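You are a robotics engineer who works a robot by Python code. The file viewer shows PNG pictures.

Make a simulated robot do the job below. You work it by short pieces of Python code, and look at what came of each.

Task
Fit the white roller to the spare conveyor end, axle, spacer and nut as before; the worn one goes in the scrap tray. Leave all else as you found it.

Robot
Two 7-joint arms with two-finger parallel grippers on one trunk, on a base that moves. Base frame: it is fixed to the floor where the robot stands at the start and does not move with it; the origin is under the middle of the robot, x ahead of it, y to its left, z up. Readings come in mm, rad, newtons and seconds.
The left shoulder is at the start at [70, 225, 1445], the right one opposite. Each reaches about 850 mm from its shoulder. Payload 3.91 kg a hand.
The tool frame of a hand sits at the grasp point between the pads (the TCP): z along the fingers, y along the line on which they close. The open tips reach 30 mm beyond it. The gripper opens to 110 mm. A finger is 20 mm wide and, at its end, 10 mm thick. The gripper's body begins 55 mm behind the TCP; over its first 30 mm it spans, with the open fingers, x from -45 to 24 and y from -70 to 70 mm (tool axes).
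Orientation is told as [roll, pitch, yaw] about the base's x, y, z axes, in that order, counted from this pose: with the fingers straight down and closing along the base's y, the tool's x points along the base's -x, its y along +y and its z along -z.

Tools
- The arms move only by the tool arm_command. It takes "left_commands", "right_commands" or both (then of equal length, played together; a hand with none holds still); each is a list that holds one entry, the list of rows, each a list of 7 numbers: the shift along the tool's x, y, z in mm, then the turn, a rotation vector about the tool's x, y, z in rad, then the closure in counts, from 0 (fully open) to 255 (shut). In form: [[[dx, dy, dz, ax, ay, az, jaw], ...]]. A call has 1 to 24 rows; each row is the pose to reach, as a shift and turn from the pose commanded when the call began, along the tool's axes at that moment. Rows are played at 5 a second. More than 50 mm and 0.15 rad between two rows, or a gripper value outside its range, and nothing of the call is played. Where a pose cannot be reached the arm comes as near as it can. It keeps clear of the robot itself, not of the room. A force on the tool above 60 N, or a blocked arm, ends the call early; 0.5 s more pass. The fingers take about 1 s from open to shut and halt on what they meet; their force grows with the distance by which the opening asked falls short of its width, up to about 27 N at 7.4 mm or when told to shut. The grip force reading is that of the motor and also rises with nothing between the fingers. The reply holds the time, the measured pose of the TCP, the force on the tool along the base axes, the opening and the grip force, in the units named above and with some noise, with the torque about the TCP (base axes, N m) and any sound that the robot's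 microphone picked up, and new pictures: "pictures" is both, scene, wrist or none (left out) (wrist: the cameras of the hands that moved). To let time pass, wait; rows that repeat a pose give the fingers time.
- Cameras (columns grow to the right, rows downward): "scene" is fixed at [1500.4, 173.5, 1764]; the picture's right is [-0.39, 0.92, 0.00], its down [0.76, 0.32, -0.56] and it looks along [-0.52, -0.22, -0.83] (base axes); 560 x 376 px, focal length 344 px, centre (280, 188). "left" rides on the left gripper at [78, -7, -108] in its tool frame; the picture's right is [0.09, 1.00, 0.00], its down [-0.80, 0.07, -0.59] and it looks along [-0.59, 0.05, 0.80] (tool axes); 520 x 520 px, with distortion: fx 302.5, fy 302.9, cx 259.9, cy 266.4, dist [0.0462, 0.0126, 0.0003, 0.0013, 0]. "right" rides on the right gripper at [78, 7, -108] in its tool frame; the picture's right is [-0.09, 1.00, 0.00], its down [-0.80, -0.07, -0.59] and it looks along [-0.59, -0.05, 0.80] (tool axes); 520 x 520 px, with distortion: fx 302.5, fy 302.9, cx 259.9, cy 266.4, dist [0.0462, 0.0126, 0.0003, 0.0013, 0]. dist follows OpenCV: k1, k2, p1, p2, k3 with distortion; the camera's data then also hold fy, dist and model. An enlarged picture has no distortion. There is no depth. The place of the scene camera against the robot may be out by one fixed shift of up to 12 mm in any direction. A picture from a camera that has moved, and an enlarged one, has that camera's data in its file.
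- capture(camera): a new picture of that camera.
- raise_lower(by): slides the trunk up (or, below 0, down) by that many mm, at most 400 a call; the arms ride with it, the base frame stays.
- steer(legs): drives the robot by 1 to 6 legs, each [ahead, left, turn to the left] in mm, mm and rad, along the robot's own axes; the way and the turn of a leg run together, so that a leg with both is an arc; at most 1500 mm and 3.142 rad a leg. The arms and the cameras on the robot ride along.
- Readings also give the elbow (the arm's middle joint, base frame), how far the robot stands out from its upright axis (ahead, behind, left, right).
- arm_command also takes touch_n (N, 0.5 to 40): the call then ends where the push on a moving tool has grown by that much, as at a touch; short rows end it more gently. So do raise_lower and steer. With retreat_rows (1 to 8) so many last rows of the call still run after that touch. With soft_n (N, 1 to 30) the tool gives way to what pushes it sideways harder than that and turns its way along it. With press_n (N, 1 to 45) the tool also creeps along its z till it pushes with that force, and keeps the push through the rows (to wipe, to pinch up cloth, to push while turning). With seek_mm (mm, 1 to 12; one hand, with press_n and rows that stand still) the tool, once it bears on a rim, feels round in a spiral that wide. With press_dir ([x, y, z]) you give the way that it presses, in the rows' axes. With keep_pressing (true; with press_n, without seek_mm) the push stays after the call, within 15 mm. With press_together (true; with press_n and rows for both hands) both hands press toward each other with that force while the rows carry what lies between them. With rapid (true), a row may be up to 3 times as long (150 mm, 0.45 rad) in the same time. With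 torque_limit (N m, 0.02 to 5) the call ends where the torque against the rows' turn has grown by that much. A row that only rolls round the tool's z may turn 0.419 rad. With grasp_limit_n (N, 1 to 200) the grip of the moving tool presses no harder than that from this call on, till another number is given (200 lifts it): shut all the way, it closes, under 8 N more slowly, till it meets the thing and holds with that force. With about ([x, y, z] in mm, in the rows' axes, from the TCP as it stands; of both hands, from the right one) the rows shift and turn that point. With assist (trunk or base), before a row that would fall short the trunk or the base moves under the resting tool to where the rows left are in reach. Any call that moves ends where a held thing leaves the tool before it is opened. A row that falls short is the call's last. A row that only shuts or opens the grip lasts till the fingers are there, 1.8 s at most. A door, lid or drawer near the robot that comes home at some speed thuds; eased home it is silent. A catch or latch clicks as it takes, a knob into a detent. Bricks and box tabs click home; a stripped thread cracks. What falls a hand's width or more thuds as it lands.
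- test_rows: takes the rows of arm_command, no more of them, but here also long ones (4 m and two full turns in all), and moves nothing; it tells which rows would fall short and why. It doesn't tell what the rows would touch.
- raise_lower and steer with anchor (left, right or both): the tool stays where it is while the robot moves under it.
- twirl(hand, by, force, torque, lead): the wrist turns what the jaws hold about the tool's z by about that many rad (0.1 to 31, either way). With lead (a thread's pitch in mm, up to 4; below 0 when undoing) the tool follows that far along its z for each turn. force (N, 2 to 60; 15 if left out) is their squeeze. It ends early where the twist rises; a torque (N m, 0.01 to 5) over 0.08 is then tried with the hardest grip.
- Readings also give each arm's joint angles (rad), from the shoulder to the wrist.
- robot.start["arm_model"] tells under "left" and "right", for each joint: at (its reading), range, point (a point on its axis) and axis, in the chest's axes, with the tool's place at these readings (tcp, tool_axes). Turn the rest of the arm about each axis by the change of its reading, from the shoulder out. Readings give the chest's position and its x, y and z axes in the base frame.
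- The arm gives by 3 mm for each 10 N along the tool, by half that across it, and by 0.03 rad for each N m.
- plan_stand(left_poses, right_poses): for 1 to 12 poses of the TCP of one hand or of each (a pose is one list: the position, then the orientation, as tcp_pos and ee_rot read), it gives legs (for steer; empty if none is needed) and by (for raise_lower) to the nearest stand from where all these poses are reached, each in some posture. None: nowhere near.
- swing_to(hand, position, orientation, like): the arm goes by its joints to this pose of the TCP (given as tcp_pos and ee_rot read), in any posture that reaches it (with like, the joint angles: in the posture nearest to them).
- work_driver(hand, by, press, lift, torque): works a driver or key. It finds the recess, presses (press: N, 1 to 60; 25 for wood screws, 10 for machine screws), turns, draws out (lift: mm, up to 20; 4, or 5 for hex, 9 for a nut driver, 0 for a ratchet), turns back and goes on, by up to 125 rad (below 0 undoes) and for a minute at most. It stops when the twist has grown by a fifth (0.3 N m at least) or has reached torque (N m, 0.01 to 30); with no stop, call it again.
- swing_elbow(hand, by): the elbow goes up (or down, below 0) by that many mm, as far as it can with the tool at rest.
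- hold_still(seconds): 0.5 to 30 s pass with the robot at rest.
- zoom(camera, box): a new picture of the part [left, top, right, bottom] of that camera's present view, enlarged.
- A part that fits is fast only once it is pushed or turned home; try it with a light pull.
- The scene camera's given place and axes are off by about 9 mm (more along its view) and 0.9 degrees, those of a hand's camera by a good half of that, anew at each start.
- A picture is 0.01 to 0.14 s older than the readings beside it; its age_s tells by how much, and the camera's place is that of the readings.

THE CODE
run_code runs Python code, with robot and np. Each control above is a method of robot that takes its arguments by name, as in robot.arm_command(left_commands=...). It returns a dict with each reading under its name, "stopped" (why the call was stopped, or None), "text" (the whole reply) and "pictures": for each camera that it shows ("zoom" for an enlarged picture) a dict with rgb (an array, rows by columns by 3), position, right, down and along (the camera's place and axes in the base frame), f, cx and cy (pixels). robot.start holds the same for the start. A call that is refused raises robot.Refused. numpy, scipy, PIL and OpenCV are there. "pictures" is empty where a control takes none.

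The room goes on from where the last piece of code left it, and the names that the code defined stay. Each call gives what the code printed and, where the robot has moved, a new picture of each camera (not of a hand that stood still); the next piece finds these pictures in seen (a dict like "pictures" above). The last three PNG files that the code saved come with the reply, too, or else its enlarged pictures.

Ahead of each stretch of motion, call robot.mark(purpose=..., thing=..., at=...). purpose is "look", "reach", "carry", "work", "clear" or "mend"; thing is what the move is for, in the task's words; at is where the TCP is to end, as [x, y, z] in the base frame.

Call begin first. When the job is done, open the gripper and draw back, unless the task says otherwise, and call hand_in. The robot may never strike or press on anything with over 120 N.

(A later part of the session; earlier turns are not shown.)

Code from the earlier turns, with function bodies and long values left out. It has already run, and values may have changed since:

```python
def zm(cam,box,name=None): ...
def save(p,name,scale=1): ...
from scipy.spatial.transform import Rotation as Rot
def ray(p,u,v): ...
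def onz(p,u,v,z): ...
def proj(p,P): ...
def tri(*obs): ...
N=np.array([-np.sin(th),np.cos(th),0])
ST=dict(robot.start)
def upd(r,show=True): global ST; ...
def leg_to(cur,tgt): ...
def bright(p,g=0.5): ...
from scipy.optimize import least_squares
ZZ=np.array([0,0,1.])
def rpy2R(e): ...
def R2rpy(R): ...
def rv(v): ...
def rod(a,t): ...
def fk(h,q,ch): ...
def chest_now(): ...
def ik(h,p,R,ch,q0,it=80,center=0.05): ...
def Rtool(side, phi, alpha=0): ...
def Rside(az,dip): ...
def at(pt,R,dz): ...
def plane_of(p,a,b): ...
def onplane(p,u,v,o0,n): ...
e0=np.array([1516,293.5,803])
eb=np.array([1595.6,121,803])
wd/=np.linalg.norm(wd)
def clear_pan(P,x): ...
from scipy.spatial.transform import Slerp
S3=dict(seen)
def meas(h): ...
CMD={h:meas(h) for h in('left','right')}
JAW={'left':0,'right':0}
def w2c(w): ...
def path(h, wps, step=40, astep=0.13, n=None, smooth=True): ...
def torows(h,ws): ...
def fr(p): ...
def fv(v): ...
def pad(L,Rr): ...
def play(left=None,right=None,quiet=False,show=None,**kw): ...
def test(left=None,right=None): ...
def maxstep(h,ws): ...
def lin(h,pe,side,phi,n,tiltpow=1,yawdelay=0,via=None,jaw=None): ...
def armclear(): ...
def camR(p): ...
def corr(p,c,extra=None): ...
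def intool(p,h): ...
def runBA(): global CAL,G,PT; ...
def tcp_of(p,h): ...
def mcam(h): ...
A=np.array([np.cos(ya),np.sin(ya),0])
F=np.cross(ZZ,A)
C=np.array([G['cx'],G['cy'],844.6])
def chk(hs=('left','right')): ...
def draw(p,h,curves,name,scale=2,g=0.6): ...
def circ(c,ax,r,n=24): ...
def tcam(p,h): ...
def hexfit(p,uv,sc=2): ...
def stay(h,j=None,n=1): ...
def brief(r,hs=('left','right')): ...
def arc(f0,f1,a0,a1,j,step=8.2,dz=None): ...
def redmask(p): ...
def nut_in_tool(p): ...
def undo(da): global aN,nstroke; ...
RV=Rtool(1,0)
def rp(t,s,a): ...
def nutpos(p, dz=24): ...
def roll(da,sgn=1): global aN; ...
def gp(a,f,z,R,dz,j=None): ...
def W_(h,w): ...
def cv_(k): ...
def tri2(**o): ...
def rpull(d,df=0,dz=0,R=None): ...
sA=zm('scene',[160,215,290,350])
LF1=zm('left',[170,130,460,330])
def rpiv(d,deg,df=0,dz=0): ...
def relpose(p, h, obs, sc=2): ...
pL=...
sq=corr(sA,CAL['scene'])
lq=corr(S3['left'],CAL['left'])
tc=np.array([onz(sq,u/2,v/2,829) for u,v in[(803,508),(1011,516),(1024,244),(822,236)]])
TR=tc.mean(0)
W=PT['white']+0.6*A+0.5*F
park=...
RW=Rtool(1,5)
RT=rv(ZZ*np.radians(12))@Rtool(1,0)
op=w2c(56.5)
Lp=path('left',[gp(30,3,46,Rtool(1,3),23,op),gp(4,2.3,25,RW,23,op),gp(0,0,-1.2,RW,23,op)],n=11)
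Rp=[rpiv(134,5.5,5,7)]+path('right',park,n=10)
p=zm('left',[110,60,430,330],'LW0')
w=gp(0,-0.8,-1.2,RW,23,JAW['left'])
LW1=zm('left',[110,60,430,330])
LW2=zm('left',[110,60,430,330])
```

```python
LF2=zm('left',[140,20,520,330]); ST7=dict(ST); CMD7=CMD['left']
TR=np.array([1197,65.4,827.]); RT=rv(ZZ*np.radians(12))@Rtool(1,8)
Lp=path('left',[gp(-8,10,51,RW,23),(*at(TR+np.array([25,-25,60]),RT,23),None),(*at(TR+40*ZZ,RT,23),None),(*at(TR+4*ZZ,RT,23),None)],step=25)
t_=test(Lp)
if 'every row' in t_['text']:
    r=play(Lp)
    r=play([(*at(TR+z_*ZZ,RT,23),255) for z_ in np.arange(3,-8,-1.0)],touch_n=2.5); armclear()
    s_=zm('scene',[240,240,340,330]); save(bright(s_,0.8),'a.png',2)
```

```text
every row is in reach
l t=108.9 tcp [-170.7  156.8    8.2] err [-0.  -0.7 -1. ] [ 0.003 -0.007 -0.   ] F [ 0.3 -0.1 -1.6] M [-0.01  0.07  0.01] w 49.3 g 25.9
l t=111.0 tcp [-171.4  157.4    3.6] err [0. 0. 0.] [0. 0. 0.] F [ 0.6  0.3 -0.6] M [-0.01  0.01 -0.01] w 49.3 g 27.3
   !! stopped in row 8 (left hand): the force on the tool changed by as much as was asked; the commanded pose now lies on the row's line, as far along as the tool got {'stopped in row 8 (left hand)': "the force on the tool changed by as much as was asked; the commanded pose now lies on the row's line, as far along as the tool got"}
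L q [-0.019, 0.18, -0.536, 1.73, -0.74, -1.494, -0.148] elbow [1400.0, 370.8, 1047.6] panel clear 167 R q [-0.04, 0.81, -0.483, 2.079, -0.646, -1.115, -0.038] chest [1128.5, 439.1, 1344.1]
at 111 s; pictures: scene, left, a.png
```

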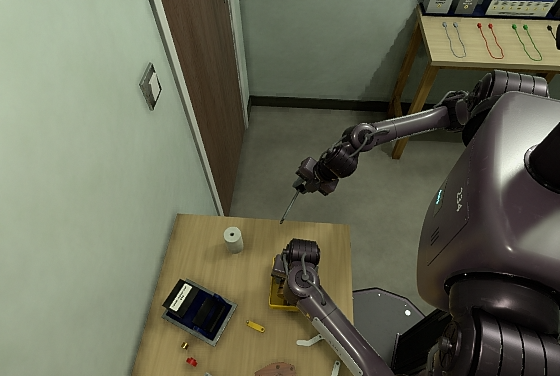

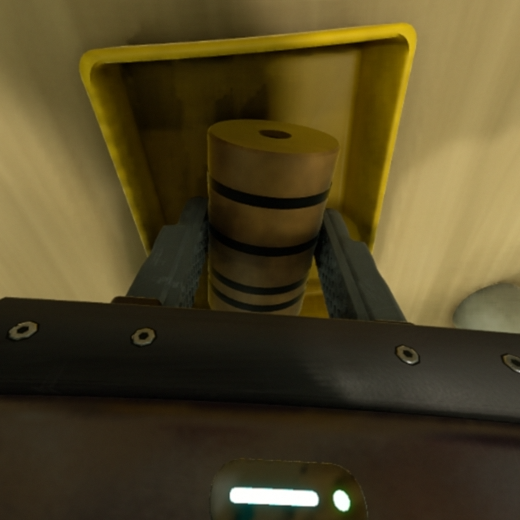

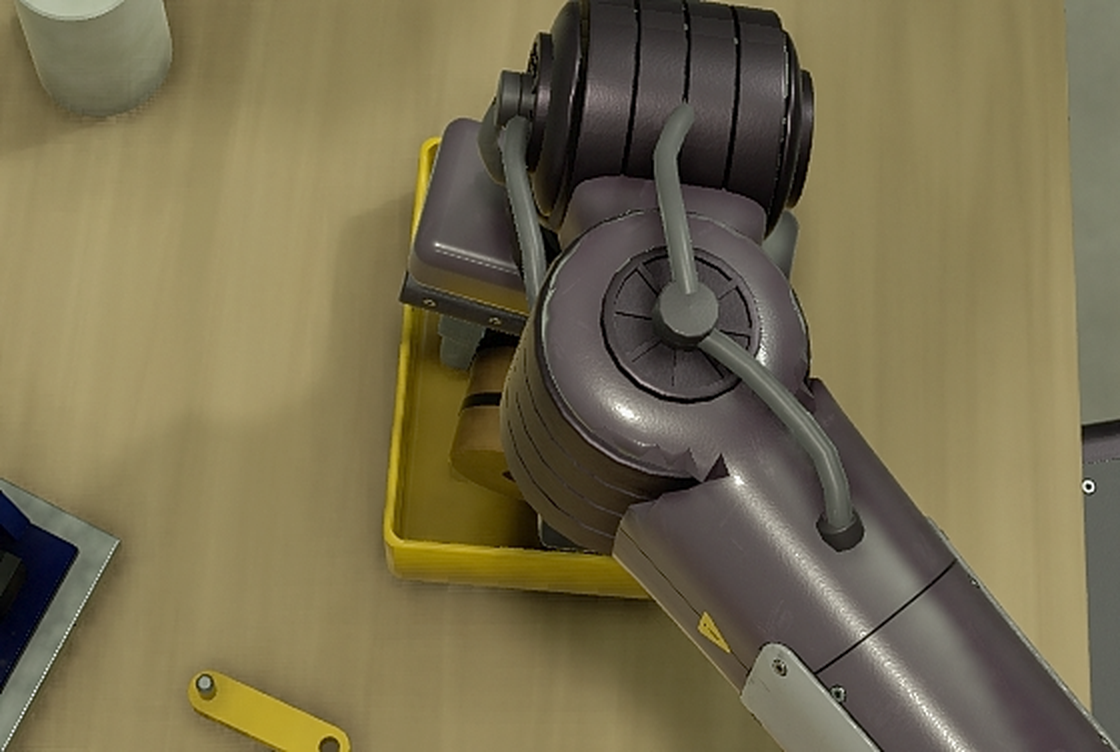

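```python
def boxpts(x,y,z,n=4): return np.array([[a,b,c] for a in np.linspace(*x,n) for b in np.linspace(*y,n+3) for c in np.linspace(*z,n)])
def grip_pts(w):
    h=w/2
    P=[boxpts((-45,24),(-68,68),(-105,-55)),boxpts((-58,-30),(-22,22),(-135,-85),3),boxpts((30,100),(-28,28),(-140,-95),3),boxpts((-40,40),(-40,40),(-225,-105),3)]
    for sg in(-1,1): P+=[boxpts((-10,10),(sg*h,sg*(h+11)),(1,30),3),boxpts((-10,10),(sg*h,sg*(h+15)),(-55,1),3)]
    return np.vstack(P)
def dbox(P,c,ax,half):
    ay=np.cross(ZZ,ax);q=np.abs(np.column_stack([(P-c)@ax,(P-c)@ay,(P-c)[:,2]]))-half
    return (np.linalg.norm(np.maximum(q,0),axis=1)+np.minimum(q.max(1),0)).min()
def dcyl(P,c,r_,ztop):
    q=np.column_stack([np.linalg.norm((P-c)[:,:2],axis=1)-r_,P[:,2]-ztop]);return (np.linalg.norm(np.maximum(q,0),axis=1)+np.minimum(q.max(1),0)).min()
UT=np.array([np.cos(.313),np.sin(.313),0])
def clearances(ws,white=True):
    out=[]
    for p,R,j in ws:
        P=grip_pts(max(110*(1-j/255),49))@R.T+p
        out.append([dbox(P,np.array([1197,65.4,818]),UT,[70,50,19]),dbox(P,np.array([1197,65.4,825]),UT,[44,28,25]),dcyl(P,W,25,882) if white else 99,dbox(P,C-35*F-10*ZZ,A,[52,80,35]),P[:,2].min()-799,(P@N).min()+697])
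    return np.array(out).round()
CMD['left']=(CMD['left'][0]-0.5*ZZ,CMD['left'][1])
AL=28; DW=23.5; RP=Rside(-115,AL); W[2]=799+46; op=w2c(57)
p0=CMD['left'][0]
Lp=stay('left',op); JAW['left']=op
Lp+=path('left',[(p0+ZZ*45+F*4,RT,op),(np.array([1205,10,925.]),Slerp([0,1],Rot.from_matrix([RT,RP]))(0.6).as_matrix(),w2c(68)),(*at(W+ZZ*6,RP,85),w2c(72))],step=22,astep=0.125)
print(len(Lp),maxstep('left',Lp)); cl=clearances(Lp); print(cl.T)
print(clearances([(*at(W,RP,d),w2c(72)) for d in(70,50,DW)]).T)
t_=test(Lp)
if 'every row' in t_['text'] and cl[4:].min()>8:
    robot.mark(purpose='reach',thing='white roller',at=[float(x) for x in at(W,RP,DW)[0]])
    r=play(Lp); armclear()
    LWH=zm('left',[110,40,430,330]); draw(LWH,'left',[circ(W+37*ZZ,ZZ,25,36),circ(W-45.5*ZZ,ZZ,25,36),W+37*ZZ],'a.png',g=0.8)
```

```text
22 (np.float64(25.596876230828432), 0.1194183365361413)
[[-15.   1.  19.  23.  27.  29.  32.  34.  36.  38.  40.  41.  43.  45.  51.  58.  65.  60.  55.  54.  49.  40.]
 [ -3.  -3.   8.  13.  15.  17.  19.  21.  23.  25.  27.  29.  35.  44.  54.  58.  55.  51.  49.  46.  39.  28.]
 [113. 124. 135. 138. 135. 131. 126. 121. 116. 110. 104.  99.  94.  89.  85.  80.  74.  66.  57.  48.  39.  32.]
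 [111. 124. 126. 126. 126. 127. 128. 129. 129. 126. 116. 105.  94.  85.  77.  73.  72.  74.  74.  73.  58.  45.]
 [ 13.  39.  57.  61.  65.  67.  70.  72.  74.  76.  78.  79.  81.  82.  83.  84.  83.  81.  79.  76.  73.  69.]
 [310. 312. 313. 315. 317. 319. 317. 312. 307. 301. 297. 292. 288. 285. 282. 270. 257. 245. 233. 221. 210. 199.]]
[[ 27.  19.  18.]
 [ 19.  20.  19.]
 [ 22.  13.  11.]
 [ 45.  44.  45.]
 [ 56.  47.  34.]
 [189. 176. 159.]]
every row is in reach
l t=116.3 tcp [-181.4   26.    45.6] err [ 0.3  0.7 -0.7] [-0.002  0.003  0.003] F [-0.9 -0.7  0.3] M [-0.02  0.03  0.  ] w 70.2 g 0.0
L q [1.312, 0.36, -2.566, 1.621, 0.682, -0.794, -1.494] elbow [1462.4, 110.4, 1260.9] panel clear 95 R q [-0.042, 0.813, -0.483, 2.082, -0.644, -1.115, -0.035] chest [1127.9, 437.5, 1344.3]
at 116 s; pictures: scene, left, a.png
```

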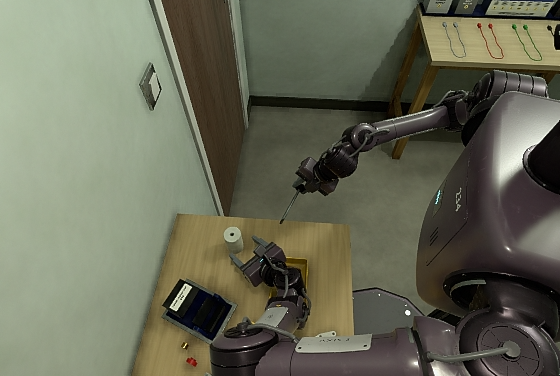

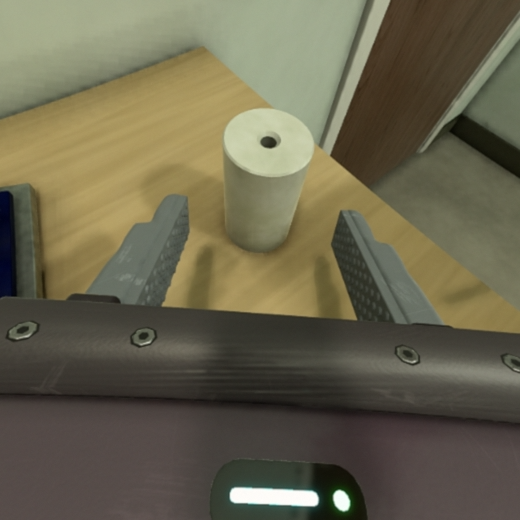

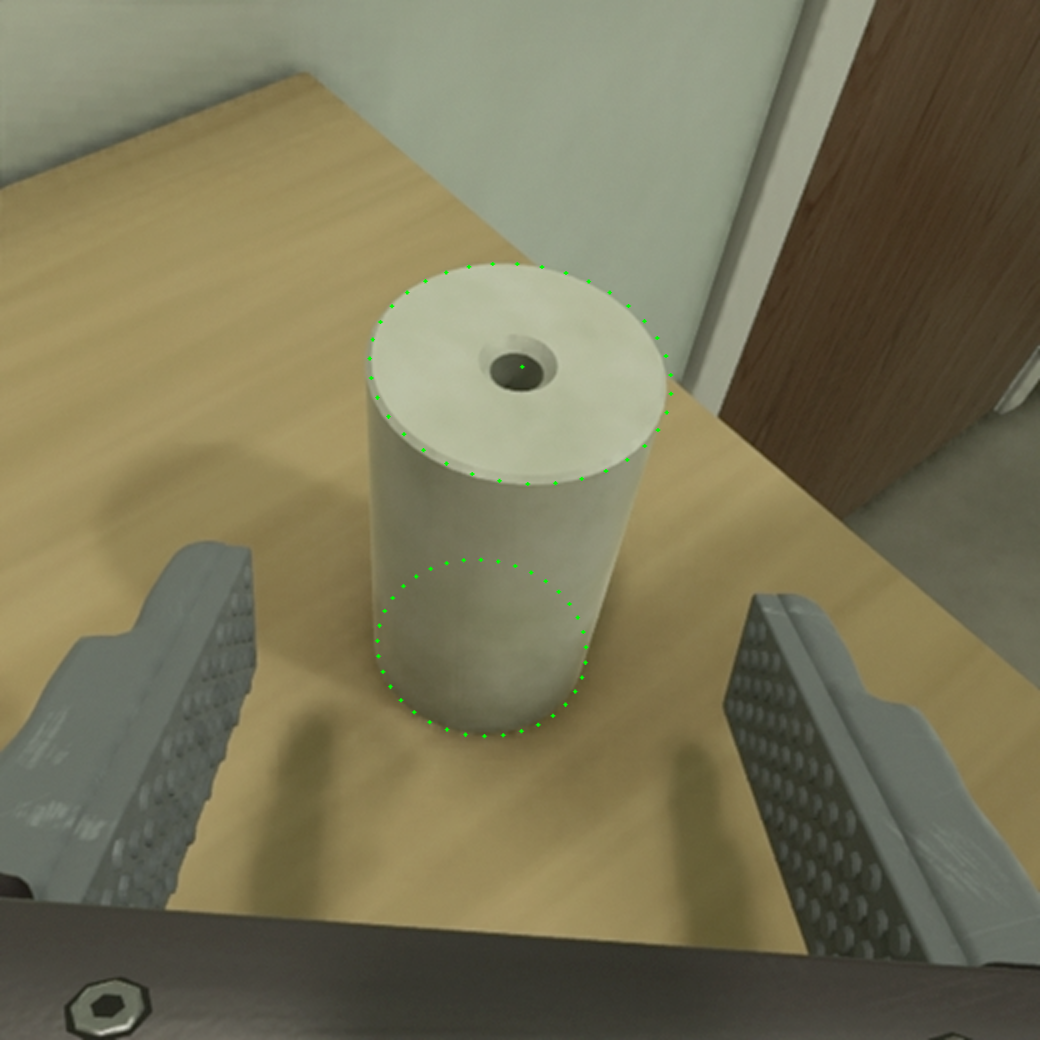

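```python
def sim(ws,q,h='left',verbose=True):
    ch=chest_now();out=[]
    for p,R,j in ws:
        q,e1,e2,P=ik(h,p,R,ch,q,it=10,center=0); out.append(clear_pan(P,p))
        if verbose: print(q.round(2),round(e1,1),round(e2,3),'elb',P[3].round(),'j5',P[4].round(),round(out[-1]),'wall',round((P[3:]@N).min()+697-50))
    return q,min(out)
sim(Lp,[-0.019, 0.18, -0.536, 1.73, -0.74, -1.494, -0.148])
print(r['text'])
```

```text
[-0.01  0.18 -0.53  1.72 -0.74 -1.49 -0.15] 0.0 0.0 elb [1399.  368. 1047.] j5 [1261.  118. 1041.] 166 wall 341
[-0.06  0.11 -0.46  1.8  -0.79 -1.58 -0.19] 0.0 0.0 elb [1381.  381. 1045.] j5 [1261.  123. 1059.] 184 wall 344
[-0.09  0.06 -0.41  1.85 -0.81 -1.64 -0.22] 0.0 0.0 elb [1367.  390. 1044.] j5 [1261.  126. 1072.] 197 wall 345
[-0.07  0.12 -0.47  1.87 -0.83 -1.64 -0.22] 0.0 0.0 elb [1382.  383. 1045.] j5 [1259.  128. 1079.] 186 wall 351
[-0.02  0.18 -0.54  1.89 -0.86 -1.62 -0.21] 0.0 0.0 elb [1401.  372. 1047.] j5 [1256.  128. 1085.] 171 wall 357
[ 0.03  0.25 -0.62  1.91 -0.88 -1.61 -0.2 ] 0.0 0.0 elb [1420.  357. 1052.] j5 [1254.  128. 1091.] 153 wall 359
[ 0.1   0.32 -0.71  1.92 -0.91 -1.58 -0.18] 0.0 0.0 elb [1439.  339. 1059.] j5 [1252.  126. 1097.] 134 wall 359
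[ 0.19  0.39 -0.81  1.93 -0.93 -1.55 -0.16] 0.0 0.0 elb [1458.  318. 1069.] j5 [1251.  124. 1103.] 112 wall 357
[ 0.3   0.46 -0.94  1.93 -0.93 -1.51 -0.14] 0.0 0.0 elb [1477.  292. 1084.] j5 [1249.  122. 1108.] 89 wall 356
[ 0.43  0.52 -1.1   1.94 -0.92 -1.46 -0.11] 0.0 0.0 elb [1494.  263. 1104.] j5 [1247.  120. 1113.] 67 wall 355
[ 0.61  0.57 -1.29  1.94 -0.88 -1.4  -0.09] 0.0 0.0 elb [1507.  231. 1131.] j5 [1245.  119. 1117.] 49 wall 355
[ 0.8   0.6  -1.51  1.95 -0.81 -1.35 -0.08] 0.0 0.0 elb [1514.  199. 1164.] j5 [1244.  120. 1119.] 39 wall 342
[ 0.99  0.59 -1.74  1.96 -0.7  -1.3  -0.1 ] 0.0 0.0 elb [1515.  170. 1199.] j5 [1245.  122. 1118.] 38 wall 314
[ 1.17  0.55 -1.97  1.96 -0.57 -1.25 -0.14] 0.0 0.0 elb [1507.  144. 1234.] j5 [1247.  124. 1116.] 47 wall 293
[ 1.33  0.49 -2.17  1.96 -0.44 -1.22 -0.17] 0.0 0.0 elb [1491.  122. 1268.] j5 [1251.  125. 1113.] 74 wall 277
[ 1.46  0.39 -2.35  1.94 -0.31 -1.19 -0.2 ] 0.0 0.0 elb [1466.  104. 1298.] j5 [1254.  124. 1107.] 112 wall 268
[ 1.55  0.27 -2.51  1.92 -0.19 -1.16 -0.23] 0.0 0.0 elb [1435.   90. 1322.] j5 [1257.  121. 1100.] 152 wall 265
[ 1.59  0.19 -2.55  1.89 -0.01 -1.14 -0.35] 43.8 0.088 elb [1412.   84. 1334.] j5 [1245.  113. 1104.] 179 wall 267
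[ 1.58  0.18 -2.55  1.86  0.25 -1.11 -0.63] 81.9 0.164 elb [1411.   84. 1332.] j5 [1244.  107. 1101.] 178 wall 267
[ 1.45  0.3  -2.55  1.77  0.53 -1.01 -1.09] 51.9 0.105 elb [1443.   96. 1294.] j5 [1279.  108. 1060.] 130 wall 268
[ 1.34  0.37 -2.55  1.69  0.63 -0.88 -1.38] 6.7 0.014 elb [1463.  111. 1264.] j5 [1309.  115. 1024.] 96 wall 275
[ 1.31  0.37 -2.55  1.61  0.66 -0.78 -1.49] 1.2 0.002 elb [1463.  114. 1254.] j5 [1316.  108. 1009.] 92 wall 278
t: 116.3
left_tcp_pos: [1179.7, -62.2, 890.2]
left_ee_rot: [0.005, 1.085, 1.142]
left_ft_force: [-0.9, -0.7, 0.3]
left_torque: [-0.02, 0.03, 0.0]
left_grip_width: 70.2
left_grasp_force: 0.0
left_joint angles: [1.312, 0.36, -2.566, 1.621, 0.682, -0.794, -1.494]
left_elbow: [1462.4, 110.4, 1260.9]
right_tcp_pos: [935.7, 4.8, 925.0]
right_ee_rot: [-0.525, 0.002, -0.046]
right_ft_force: [-0.5, 0.0, -0.7]
right_torque: [0.02, 0.03, 0.0]
right_grip_width: 23.2
right_grasp_force: 27.3
right_joint angles: [-0.042, 0.813, -0.483, 2.082, -0.644, -1.115, -0.035]
right_elbow: [692.3, 347.9, 1131.3]
left joints allow a turn about the tool's z of: [1.396, -6.283]
trunk travel left (down, up): [-840.0, 100.0]
robot x, y, heading: [1130.5, 441.2, -1.534]
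stands out: [555.0, 265.0, 396.0, 518.0]
chest position: [1127.9, 437.5, 1344.3]
chest axes: [[0.0365, -0.9993, -0.0035], [0.9993, 0.0365, 0.0008], [-0.0006, -0.0036, 1.0]]
at 116 s; pictures: none, as the robot has not moved
```

```python
def rollfit(p,x0=None,sc=1):
    pass
q=corr(LWH,CAL['left']); top=onz(q,518/2,364/2,882); pt,Rt=tcp_of(LWH,'left')
print(top,W,'tcp from cam - cmd',pt-CMD['left'][0])
Wc=top-(pt-CMD['left'][0]); Wc[2]-=37; print(Wc)
App=path('left',[(*at(Wc+ZZ*1.5,RP,50),w2c(66)),(*at(Wc,RP,DW),w2c(60))],n=6)
qg,_=sim(App,ST['left_joint angles']); test(App)
def path_from(start,wps,**k):
    old=CMD['left'];CMD['left']=start[:2];o=path('left',wps,**k);CMD['left']=old;return o
RF=Rtool(1,2,AL)
def sl(Ra,Rb,t): return Slerp([0,1],Rot.from_matrix([Ra,Rb]))(t).as_matrix()
cands={'direct':[(*at(Wc+40*ZZ,RP,DW),255),gp(0,0,55,RF,DW,255)],
'early':[(*at(Wc+40*ZZ,RP,DW),255),gp(-170,-20,60,sl(RP,RF,0.75),DW,255),gp(0,0,55,RF,DW,255)],
'via20':[(*at(Wc+40*ZZ,RP,DW),255),gp(-160,-20,60,Rtool(1,25,0),DW,255),gp(0,0,55,RF,DW,255)],
'via45':[(*at(Wc+40*ZZ,RP,DW),255),gp(-160,-20,60,Rtool(1,45,0),DW,255),gp(0,0,55,RF,DW,255)],
'viaz':[(*at(Wc+40*ZZ,RP,DW),255),gp(-160,-20,60,Rside(-60,60),DW,255),gp(0,0,55,RF,DW,255)]}
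for k,w in cands.items():
    ws=path_from(App[-1],w,step=25,astep=0.14); print('==',k,len(ws)); qe,c=sim(ws,qg,verbose=k in('direct',)); print(qe,c,fk('left',qe,chest_now())[2][3])
```

```text
[1148.05  -131.517  882.   ] [1147.668 -130.865  845.   ] tcp from cam - cmd [ 1.163  0.129 -0.191]
[1146.886 -131.647  845.191]
[ 1.3   0.35 -2.54  1.57  0.63 -0.77 -1.46] 0.0 0.0 elb [1456.  112. 1251.] j5 [1312.  100. 1005.] 97 wall 279
[ 1.28  0.33 -2.52  1.52  0.6  -0.75 -1.43] 0.0 0.0 elb [1451.  112. 1246.] j5 [1307.   92. 1000.] 101 wall 277
[ 1.26  0.31 -2.51  1.47  0.58 -0.73 -1.41] 0.0 0.0 elb [1446.  112. 1241.] j5 [1303.   85.  995.] 104 wall 270
[ 1.24  0.29 -2.49  1.43  0.55 -0.71 -1.39] 0.0 0.0 elb [1441.  113. 1236.] j5 [1298.   77.  991.] 109 wall 263
[ 1.22  0.27 -2.48  1.37  0.53 -0.69 -1.37] 0.0 0.0 elb [1435.  113. 1230.] j5 [1293.   70.  986.] 113 wall 257
[ 1.21  0.25 -2.46  1.32  0.51 -0.67 -1.35] 0.0 0.0 elb [1429.  113. 1225.] j5 [1288.   63.  982.] 119 wall 250
every row is in reach
== direct 19
[ 1.28  0.3  -2.45  1.44  0.48 -0.7  -1.37] 0.0 0.0 elb [1442.  109. 1247.] j5 [1289.   61. 1010.] 111 wall 250
[ 1.31  0.33 -2.41  1.49  0.42 -0.72 -1.34] 0.0 0.0 elb [1450.  109. 1255.] j5 [1286.   59. 1026.] 105 wall 250
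[ 1.29  0.37 -2.31  1.53  0.28 -0.73 -1.22] 0.0 0.0 elb [1461.  113. 1254.] j5 [1279.   55. 1041.] 94 wall 249
[ 1.27  0.42 -2.2   1.55  0.14 -0.74 -1.11] 0.0 0.0 elb [1471.  118. 1251.] j5 [1274.   50. 1057.] 83 wall 247
[ 1.25  0.45 -2.1   1.57 -0.   -0.73 -0.99] 0.0 0.0 elb [1481.  124. 1247.] j5 [1271.   43. 1072.] 73 wall 244
[ 1.22  0.49 -1.99  1.58 -0.15 -0.72 -0.87] 0.0 0.0 elb [1489.  130. 1242.] j5 [1270.   35. 1086.] 64 wall 238
[ 1.19  0.52 -1.89  1.59 -0.29 -0.7  -0.74] 0.0 0.0 elb [1496.  136. 1238.] j5 [1272.   25. 1100.] 57 wall 232
[ 1.16  0.54 -1.8   1.58 -0.42 -0.67 -0.62] 0.0 0.0 elb [1502.  141. 1234.] j5 [1276.   15. 1113.] 51 wall 224
[ 1.14  0.56 -1.72  1.57 -0.54 -0.63 -0.49] 0.0 0.0 elb [1507.  145. 1232.] j5 [1283.    4. 1124.] 47 wall 215
[ 1.13  0.58 -1.65  1.56 -0.65 -0.58 -0.38] 0.0 0.0 elb [1511.  149. 1230.] j5 [1292.   -7. 1135.] 43 wall 205
[ 1.11  0.6  -1.59  1.54 -0.74 -0.51 -0.27] 0.0 0.0 elb [1516.  153. 1230.] j5 [1304.  -18. 1143.] 40 wall 194
[ 1.11  0.62 -1.54  1.51 -0.81 -0.44 -0.18] 0.0 0.0 elb [1522.  157. 1230.] j5 [1319.  -28. 1151.] 36 wall 182
[ 1.1   0.64 -1.49  1.48 -0.88 -0.36 -0.09] 0.0 0.0 elb [1527.  160. 1231.] j5 [1336.  -38. 1156.] 34 wall 170
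[ 1.09  0.66 -1.45  1.44 -0.94 -0.27 -0.02] 0.0 0.0 elb [1532.  164. 1231.] j5 [1355.  -48. 1160.] 32 wall 157
[ 1.08  0.68 -1.42  1.4  -0.99 -0.18  0.04] 0.0 0.0 elb [1538.  168. 1232.] j5 [1377.  -57. 1163.] 30 wall 143
[ 1.08  0.7  -1.39  1.34 -1.04 -0.09  0.1 ] 0.0 0.0 elb [1542.  172. 1233.] j5 [1401.  -66. 1164.] 27 wall 129
[ 1.07  0.72 -1.36  1.28 -1.08  0.    0.14] 0.0 0.0 elb [1546.  175. 1234.] j5 [1426.  -74. 1164.] 22 wall 112
[ 1.07  0.73 -1.33  1.19 -1.13  0.1   0.17] 0.0 0.0 elb [1549.  177. 1235.] j5 [1453.  -83. 1162.] 18 wall 96
[ 1.07  0.73 -1.32  1.09 -1.19  0.2   0.18] 0.0 0.0 elb [1549.  177. 1235.] j5 [1482.  -90. 1160.] 14 wall 79
[ 1.071  0.73  -1.321  1.092 -1.186  0.196  0.182] 13.559053829903583 [1548.922  176.764 1235.485]
== early 21
[ 0.998  0.707 -1.168  1.062 -1.259  0.109  0.123] 14.177805808760255 [1543.957  180.488 1220.91 ]
== via20 23
[ 0.787 -0.189  1.176  0.894 -1.446 -1.987 -0.826] 55.85282235472617 [1325.355  162.014 1139.301]
== via45 22
[ 0.777  0.554 -0.591  0.948 -1.446 -0.3   -0.068] 26.472492784587843 [1511.15   190.567 1169.965]
== viaz 20
[ 0.699 -0.232  1.042  1.047 -1.294 -1.934 -1.054] 76.13588993341446 [1310.745  179.786 1124.444]
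at 116 s; pictures: scene
```

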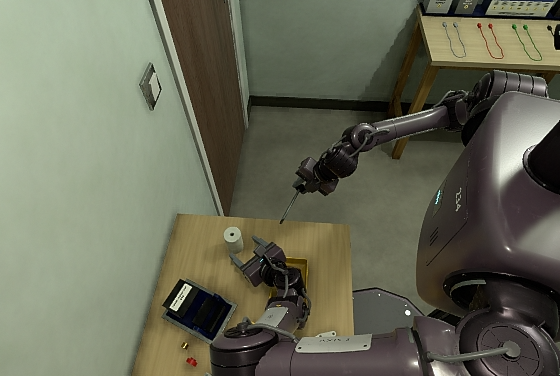

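```python
r=play(App); armclear()
LWH2=zm('left',[130,40,410,320]); pt,Rt=tcp_of(LWH2,'left'); print(pt-CMD['left'][0])
axt=RP.T@ZZ; g_=np.array([0,0,DW])
draw(tcam(LWH2,'left'),None,[circ(g_+36*axt,axt,25,36),circ(g_-45*axt,axt,25,36),g_+37*axt],'a.png',g=0.8)
```

```text
l t=118.5 tcp [-203.5  -25.6   12. ] err [-0.4  0.   0.4] [-0.    -0.     0.004] F [0.2 0.6 0.7] M [0.01 0.03 0.01] w 59.4 g 0.1
L q [1.11, 0.337, -2.293, 1.335, 0.511, -0.618, -1.532] elbow [1453.5, 134.7, 1204.5] panel clear 94 R q [-0.042, 0.813, -0.485, 2.082, -0.642, -1.115, -0.037] chest [1127.8, 437.6, 1344.7]
[ 1.039 -1.566  0.54 ]
at 118 s; pictures: scene, left, a.png
```

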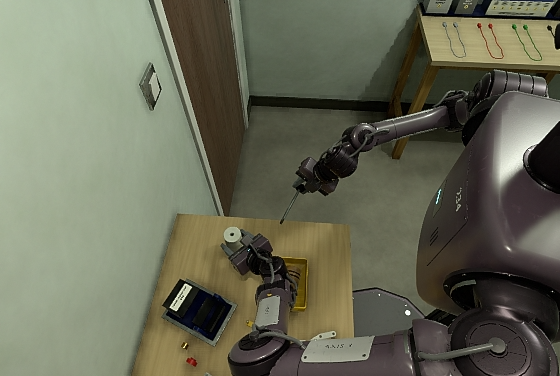

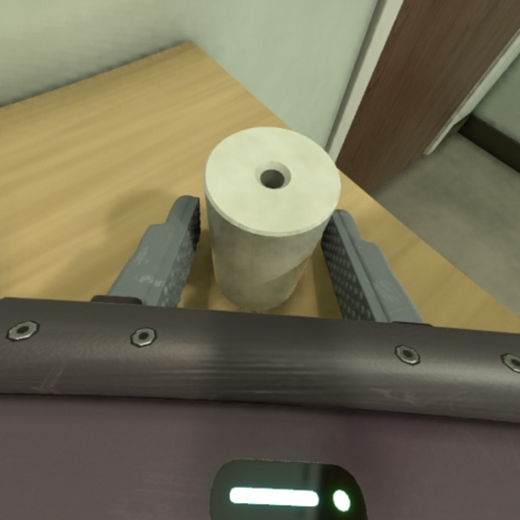

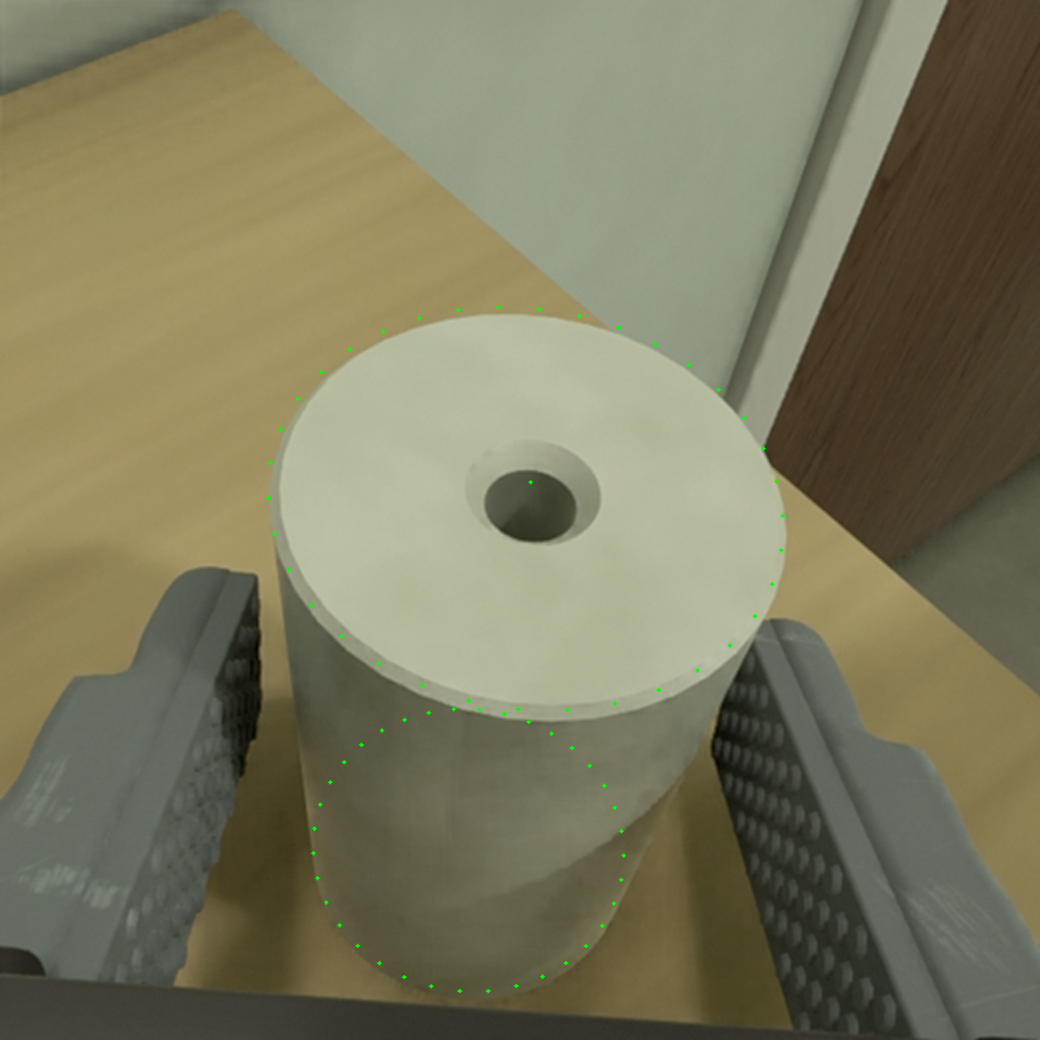

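```python
r=play(stay('left',255))
LWH3=zm('left',[130,40,410,320]); save(bright(LWH3,0.9),'a.png',2)
PAN=np.array([e0+(eb-e0)*s_+wd*w_+ZZ*(15+335*s_)*k for s_ in np.linspace(0,1,20) for w_ in np.linspace(0,240,9) for k in (0,.25,.5,.75,1)])
RF=Rtool(1,1,AL)
cands={'direct':[(*at(Wc+35*ZZ,RP,DW),255),gp(4,0,50,RF,DW,255)],
'via45':[(*at(Wc+35*ZZ,RP,DW),255),gp(-150,-20,60,Rtool(1,45,0),DW,255),gp(4,0,50,RF,DW,255)],
'viaz':[(*at(Wc+35*ZZ,RP,DW),255),gp(-150,-20,60,Rside(-60,60),DW,255),gp(4,0,50,RF,DW,255)],
'viaz2':[(*at(Wc+35*ZZ,RP,DW),255),gp(-130,-10,60,Rside(-50,65),DW,255),gp(4,0,50,RF,DW,255)]}
for k,w in cands.items():
    ws=path('left',w,step=25,astep=0.14)+[gp(4,0,20,RF,DW,255),gp(4,0,-1,RF,DW,255)]; print('==',k,len(ws)); qe,c=sim(ws,ST['left_joint angles'],verbose=k in('direct','viaz2')); print(qe,c,fk('left',qe,chest_now())[2][3])
    if len(ws)<=24: test(ws)
    ws2=path_from(ws[-1],[gp(20,0,40,RF,DW,120),gp(60,0,50,RV,DW,120),gp(97,-19,0,RV,DW,120),gp(97,-19,-36,RV,DW,120)],step=20)+[gp(72,0,0,Rtool(1,f),19,100) for f in(0,10,20,30,40,50,60)]
    qe2,c2=sim(ws2,qe,verbose=False); print('   after',qe2,c2)
```

```text
l t=119.3 tcp [-203.3  -25.4   12.4] err [-0.2  0.2  0.8] [-0.004  0.004  0.004] Fm [-0.3 -0.2  1.1] M [-0.03 -0.06 -0.01] w 48.8 g 27.0
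== direct 20
[ 1.17  0.38 -2.27  1.43  0.47 -0.64 -1.54] 0.0 0.0 elb [1464.  127. 1223.] j5 [1289.   68. 1004.] 99 wall 250
[ 1.18  0.41 -2.21  1.48  0.38 -0.67 -1.47] 0.0 0.0 elb [1471.  129. 1226.] j5 [1285.   65. 1019.] 95 wall 250
[ 1.16  0.44 -2.11  1.51  0.24 -0.7  -1.35] 0.0 0.0 elb [1479.  134. 1225.] j5 [1278.   59. 1036.] 87 wall 249
[ 1.14  0.48 -2.01  1.54  0.1  -0.72 -1.23] 0.0 0.0 elb [1487.  139. 1221.] j5 [1274.   52. 1052.] 80 wall 246
[ 1.11  0.5  -1.9   1.56 -0.06 -0.73 -1.09] 0.0 0.0 elb [1494.  145. 1217.] j5 [1273.   43. 1068.] 73 wall 241
[ 1.07  0.53 -1.78  1.57 -0.21 -0.73 -0.96] 0.0 0.0 elb [1499.  151. 1212.] j5 [1274.   33. 1083.] 67 wall 235
[ 1.04  0.54 -1.68  1.57 -0.37 -0.72 -0.82] 0.0 0.0 elb [1504.  157. 1207.] j5 [1277.   22. 1098.] 63 wall 228
[ 1.01  0.56 -1.58  1.56 -0.51 -0.69 -0.69] 0.0 0.0 elb [1507.  162. 1203.] j5 [1284.   10. 1111.] 60 wall 218
[ 0.99  0.57 -1.49  1.54 -0.64 -0.65 -0.56] 0.0 0.0 elb [1510.  165. 1201.] j5 [1293.   -3. 1122.] 58 wall 208
[ 0.97  0.58 -1.41  1.52 -0.76 -0.6  -0.43] 0.0 0.0 elb [1513.  168. 1199.] j5 [1305.  -15. 1132.] 56 wall 197
[ 0.96  0.59 -1.35  1.49 -0.85 -0.54 -0.32] 0.0 0.0 elb [1516.  171. 1199.] j5 [1319.  -28. 1141.] 55 wall 184
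[ 0.95  0.61 -1.29  1.45 -0.94 -0.46 -0.23] 0.0 0.0 elb [1520.  174. 1200.] j5 [1337.  -39. 1147.] 53 wall 171
[ 0.95  0.62 -1.24  1.41 -1.01 -0.38 -0.14] 0.0 0.0 elb [1524.  176. 1201.] j5 [1357.  -51. 1152.] 52 wall 157
[ 0.94  0.64 -1.2   1.35 -1.08 -0.3  -0.07] 0.0 0.0 elb [1528.  179. 1202.] j5 [1380.  -61. 1155.] 50 wall 140
[ 0.94  0.65 -1.16  1.29 -1.14 -0.21 -0.02] 0.0 0.0 elb [1532.  181. 1204.] j5 [1406.  -71. 1157.] 46 wall 122
[ 0.94  0.66 -1.12  1.21 -1.2  -0.12  0.03] 0.0 0.0 elb [1535.  182. 1206.] j5 [1434.  -81. 1156.] 42 wall 104
[ 0.95  0.67 -1.1   1.11 -1.25 -0.03  0.05] 0.0 0.0 elb [1536.  181. 1209.] j5 [1464.  -90. 1155.] 37 wall 86
[ 0.97  0.66 -1.08  0.98 -1.31  0.06  0.06] 0.0 0.0 elb [1535.  178. 1212.] j5 [1495.  -98. 1151.] 33 wall 68
[ 0.95  0.62 -1.11  0.88 -1.27  0.07  0.  ] 0.0 0.0 elb [1523.  174. 1203.] j5 [1494.  -98. 1122.] 35 wall 68
[ 0.94  0.57 -1.14  0.8  -1.23  0.09 -0.05] 0.0 0.0 elb [1513.  170. 1197.] j5 [1493.  -98. 1101.] 41 wall 68
[ 0.941  0.574 -1.137  0.799 -1.232  0.09  -0.047] 32.91786724544353 [1512.538  169.819 1197.366]
every row is in reach
   after [ 0.517  0.965 -1.484  1.514  0.493 -0.396 -0.335] 6.782773302066431
== via45 24
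[ 0.782  0.453 -0.569  0.68  -1.397 -0.352 -0.282] 39.09237280018705 [1486.069  179.881 1162.018]
every row is in reach
   after [ 0.338  0.938 -1.228  1.52   0.431 -0.355 -0.449] 8.233712538850448
== viaz 22
[ 0.568 -0.105  0.766  0.934 -0.969 -1.645 -1.259] 77.80464036145617 [1345.768  206.754 1099.829]
every row is in reach
   after [-0.187  0.448 -0.21   1.541 -0.007 -0.24  -1.122] 42.629882398333706
== viaz2 22
[ 1.17  0.38 -2.27  1.43  0.47 -0.64 -1.54] 0.0 0.0 elb [1463.  128. 1222.] j5 [1289.   68. 1003.] 100 wall 250
[ 1.18  0.4  -2.22  1.49  0.38 -0.71 -1.5 ] 0.0 0.0 elb [1469.  128. 1227.] j5 [1281.   66. 1021.] 97 wall 252
[ 1.16  0.43 -2.11  1.53  0.23 -0.81 -1.4 ] 0.0 0.0 elb [1474.  131. 1224.] j5 [1267.   63. 1041.] 91 wall 256
[ 1.12  0.45 -1.97  1.57  0.05 -0.9  -1.3 ] 0.0 0.0 elb [1479.  137. 1217.] j5 [1254.   58. 1060.] 84 wall 258
[ 1.05  0.46 -1.81  1.58 -0.14 -0.99 -1.2 ] 0.0 0.0 elb [1482.  146. 1204.] j5 [1244.   50. 1077.] 77 wall 258
[ 0.96  0.46 -1.62  1.58 -0.33 -1.07 -1.11] 0.0 0.0 elb [1480.  158. 1185.] j5 [1237.   41. 1092.] 75 wall 256
[ 0.86  0.44 -1.42  1.56 -0.52 -1.16 -1.03] 0.0 0.0 elb [1473.  171. 1163.] j5 [1233.   29. 1105.] 77 wall 252
[ 0.75  0.39 -1.21  1.53 -0.69 -1.25 -0.97] 0.0 0.0 elb [1460.  186. 1140.] j5 [1231.   16. 1113.] 85 wall 246
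[ 0.65  0.31 -1.01  1.49 -0.83 -1.36 -0.94] 0.0 0.0 elb [1440.  200. 1119.] j5 [1234.    2. 1118.] 99 wall 238
[ 0.57  0.22 -0.82  1.43 -0.93 -1.47 -0.93] 0.0 0.0 elb [1415.  212. 1103.] j5 [1238.  -11. 1118.] 119 wall 227
[ 0.52  0.13 -0.65  1.37 -0.97 -1.58 -0.93] 0.0 0.0 elb [1390.  220. 1093.] j5 [1244.  -24. 1116.] 140 wall 214
[ 0.46  0.08 -0.48  1.37 -1.   -1.6  -0.96] 0.0 0.0 elb [1378.  233. 1084.] j5 [1267.  -29. 1115.] 151 wall 200
[ 0.41  0.03 -0.31  1.37 -1.02 -1.62 -0.99] 0.0 0.0 elb [1364.  243. 1078.] j5 [1293.  -32. 1112.] 165 wall 185
[ 0.39 -0.04 -0.13  1.36 -1.04 -1.64 -1.03] 0.0 0.0 elb [1347.  249. 1075.] j5 [1319.  -34. 1107.] 180 wall 170
[ 0.38 -0.11  0.05  1.35 -1.06 -1.68 -1.08] 0.0 0.0 elb [1329.  250. 1075.] j5 [1345.  -34. 1100.] 189 wall 155
[ 0.4  -0.18  0.24  1.33 -1.06 -1.72 -1.13] 0.0 0.0 elb [1313.  246. 1080.] j5 [1371.  -33. 1092.] 191 wall 140
[ 0.44 -0.23  0.42  1.3  -1.05 -1.76 -1.19] 0.0 0.0 elb [1302.  238. 1086.] j5 [1396.  -32. 1083.] 185 wall 124
[ 0.49 -0.26  0.59  1.26 -1.02 -1.8  -1.24] 0.0 0.0 elb [1297.  226. 1094.] j5 [1421.  -31. 1074.] 174 wall 108
[ 0.55 -0.26  0.75  1.21 -0.98 -1.83 -1.29] 0.0 0.0 elb [1299.  212. 1103.] j5 [1446.  -30. 1065.] 157 wall 92
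[ 0.61 -0.24  0.89  1.14 -0.93 -1.86 -1.34] 0.0 0.0 elb [1308.  198. 1111.] j5 [1472.  -29. 1055.] 138 wall 78
[ 0.58 -0.17  0.82  1.04 -0.92 -1.74 -1.32] 0.0 0.0 elb [1327.  205. 1103.] j5 [1477.  -27. 1032.] 131 wall 78
[ 0.56 -0.12  0.76  0.96 -0.9  -1.65 -1.33] 0.0 0.0 elb [1341.  209. 1099.] j5 [1480.  -26. 1017.] 126 wall 78
[ 0.559 -0.122  0.764  0.962 -0.898 -1.654 -1.326] 74.77131586347086 [1340.643  208.967 1098.56 ]
every row is in reach
   after [-0.195  0.412 -0.168  1.541 -0.035 -0.241 -1.162] 45.94500801950376
at 119 s; pictures: scene, left, a.png
```

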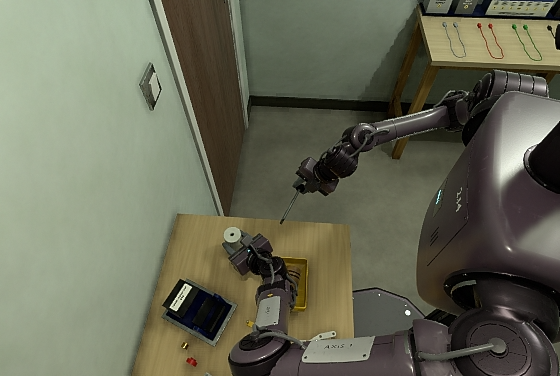

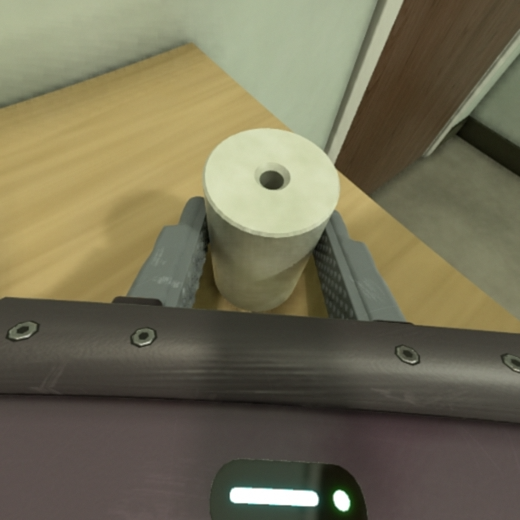

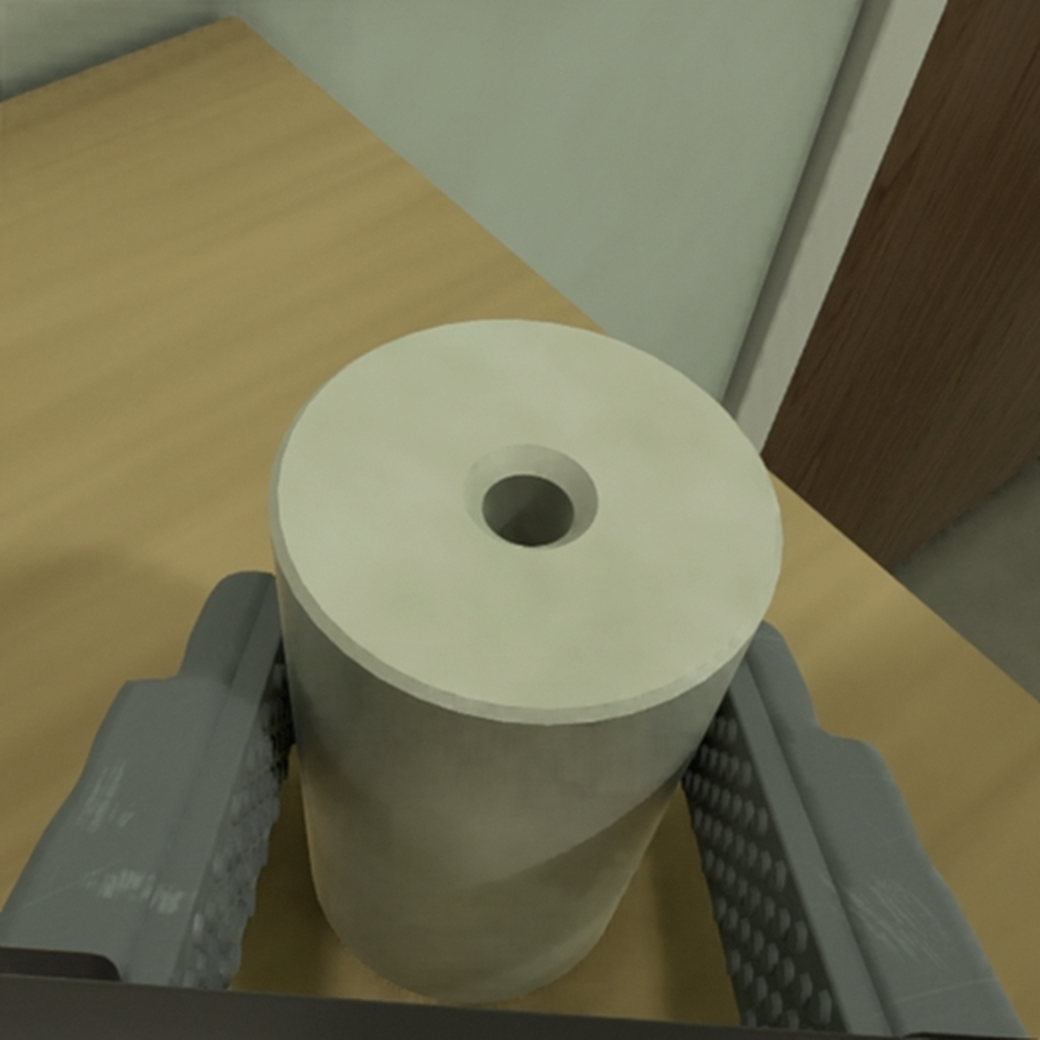

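```python
ws=path('left',[(*at(Wc+35*ZZ,RP,DW),255),gp(-130,-10,64,Rside(-50,65),DW,255),gp(-35,-2,60,sl(Rside(-50,65),RF,0.72),DW,255),gp(4,-0.5,47,RF,DW,255)],step=25,astep=0.135)
rp_=np.vstack([circ(g_+t_*axt,axt,25,16) for t_ in np.linspace(-45,37,9)])
print([round(min(dbox((rp_@R.T+p),C-46*A-10*ZZ,A,[4,14,22]),dbox((rp_@R.T+p),C+46*A-10*ZZ,A,[4,14,22]),dbox((rp_@R.T+p),C-78*F,A,[40,33,25]))) for p,R,j in ws], maxstep('left',ws))
print(sim(ws,ST['left_joint angles'],verbose=False)); t_=test(ws)
if 'every row' in t_['text']:
    robot.mark(purpose='carry',thing='white roller',at=[float(x) for x in gp(4,0,-1,RF,DW)[0]])
    r=play(ws); armclear()
    LI=zm('left',[130,40,410,320]); LI2=zm('left',[100,40,520,330]); save(bright(LI,0.7),'a.png',2)
    draw(LI2,'left',[PT[k] for k in('gfn','gbn','bbn','bfn','lab1','lab2','lab3','gfh','bfh')],'b.png',g=0.6)
    SI=zm('scene',[170,280,245,350]); save(bright(SI,0.8),'c.png',2)
```

```text
[139, 138, 133, 127, 121, 113, 105, 97, 88, 79, 70, 61, 51, 40, 30, 23, 19, 17, 13, 10] (np.float64(28.518265496335403), 0.13458833204254161)
(array([ 0.609, -0.232,  0.874,  1.13 , -0.911, -1.844, -1.345]), np.float64(74.32166123974442))
every row is in reach
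l t=125.1 tcp [15.9  0.4 68.1] err [0.8 0.5 0.4] [-0.005  0.006  0.004] F [-0.5 -0.  -0.5] M [ 0.01 -0.03 -0.02] w 48.8 g 26.5
L q [0.478, -0.192, 0.433, 1.258, 0.463, -1.827, -2.403] elbow [1316.1, 225.6, 1089.2] panel clear 175 R q [-0.042, 0.813, -0.485, 2.084, -0.644, -1.115, -0.035] chest [1129.5, 436.6, 1344.8]
at 125 s; pictures: scene, left, a.png, b.png, c.png
```

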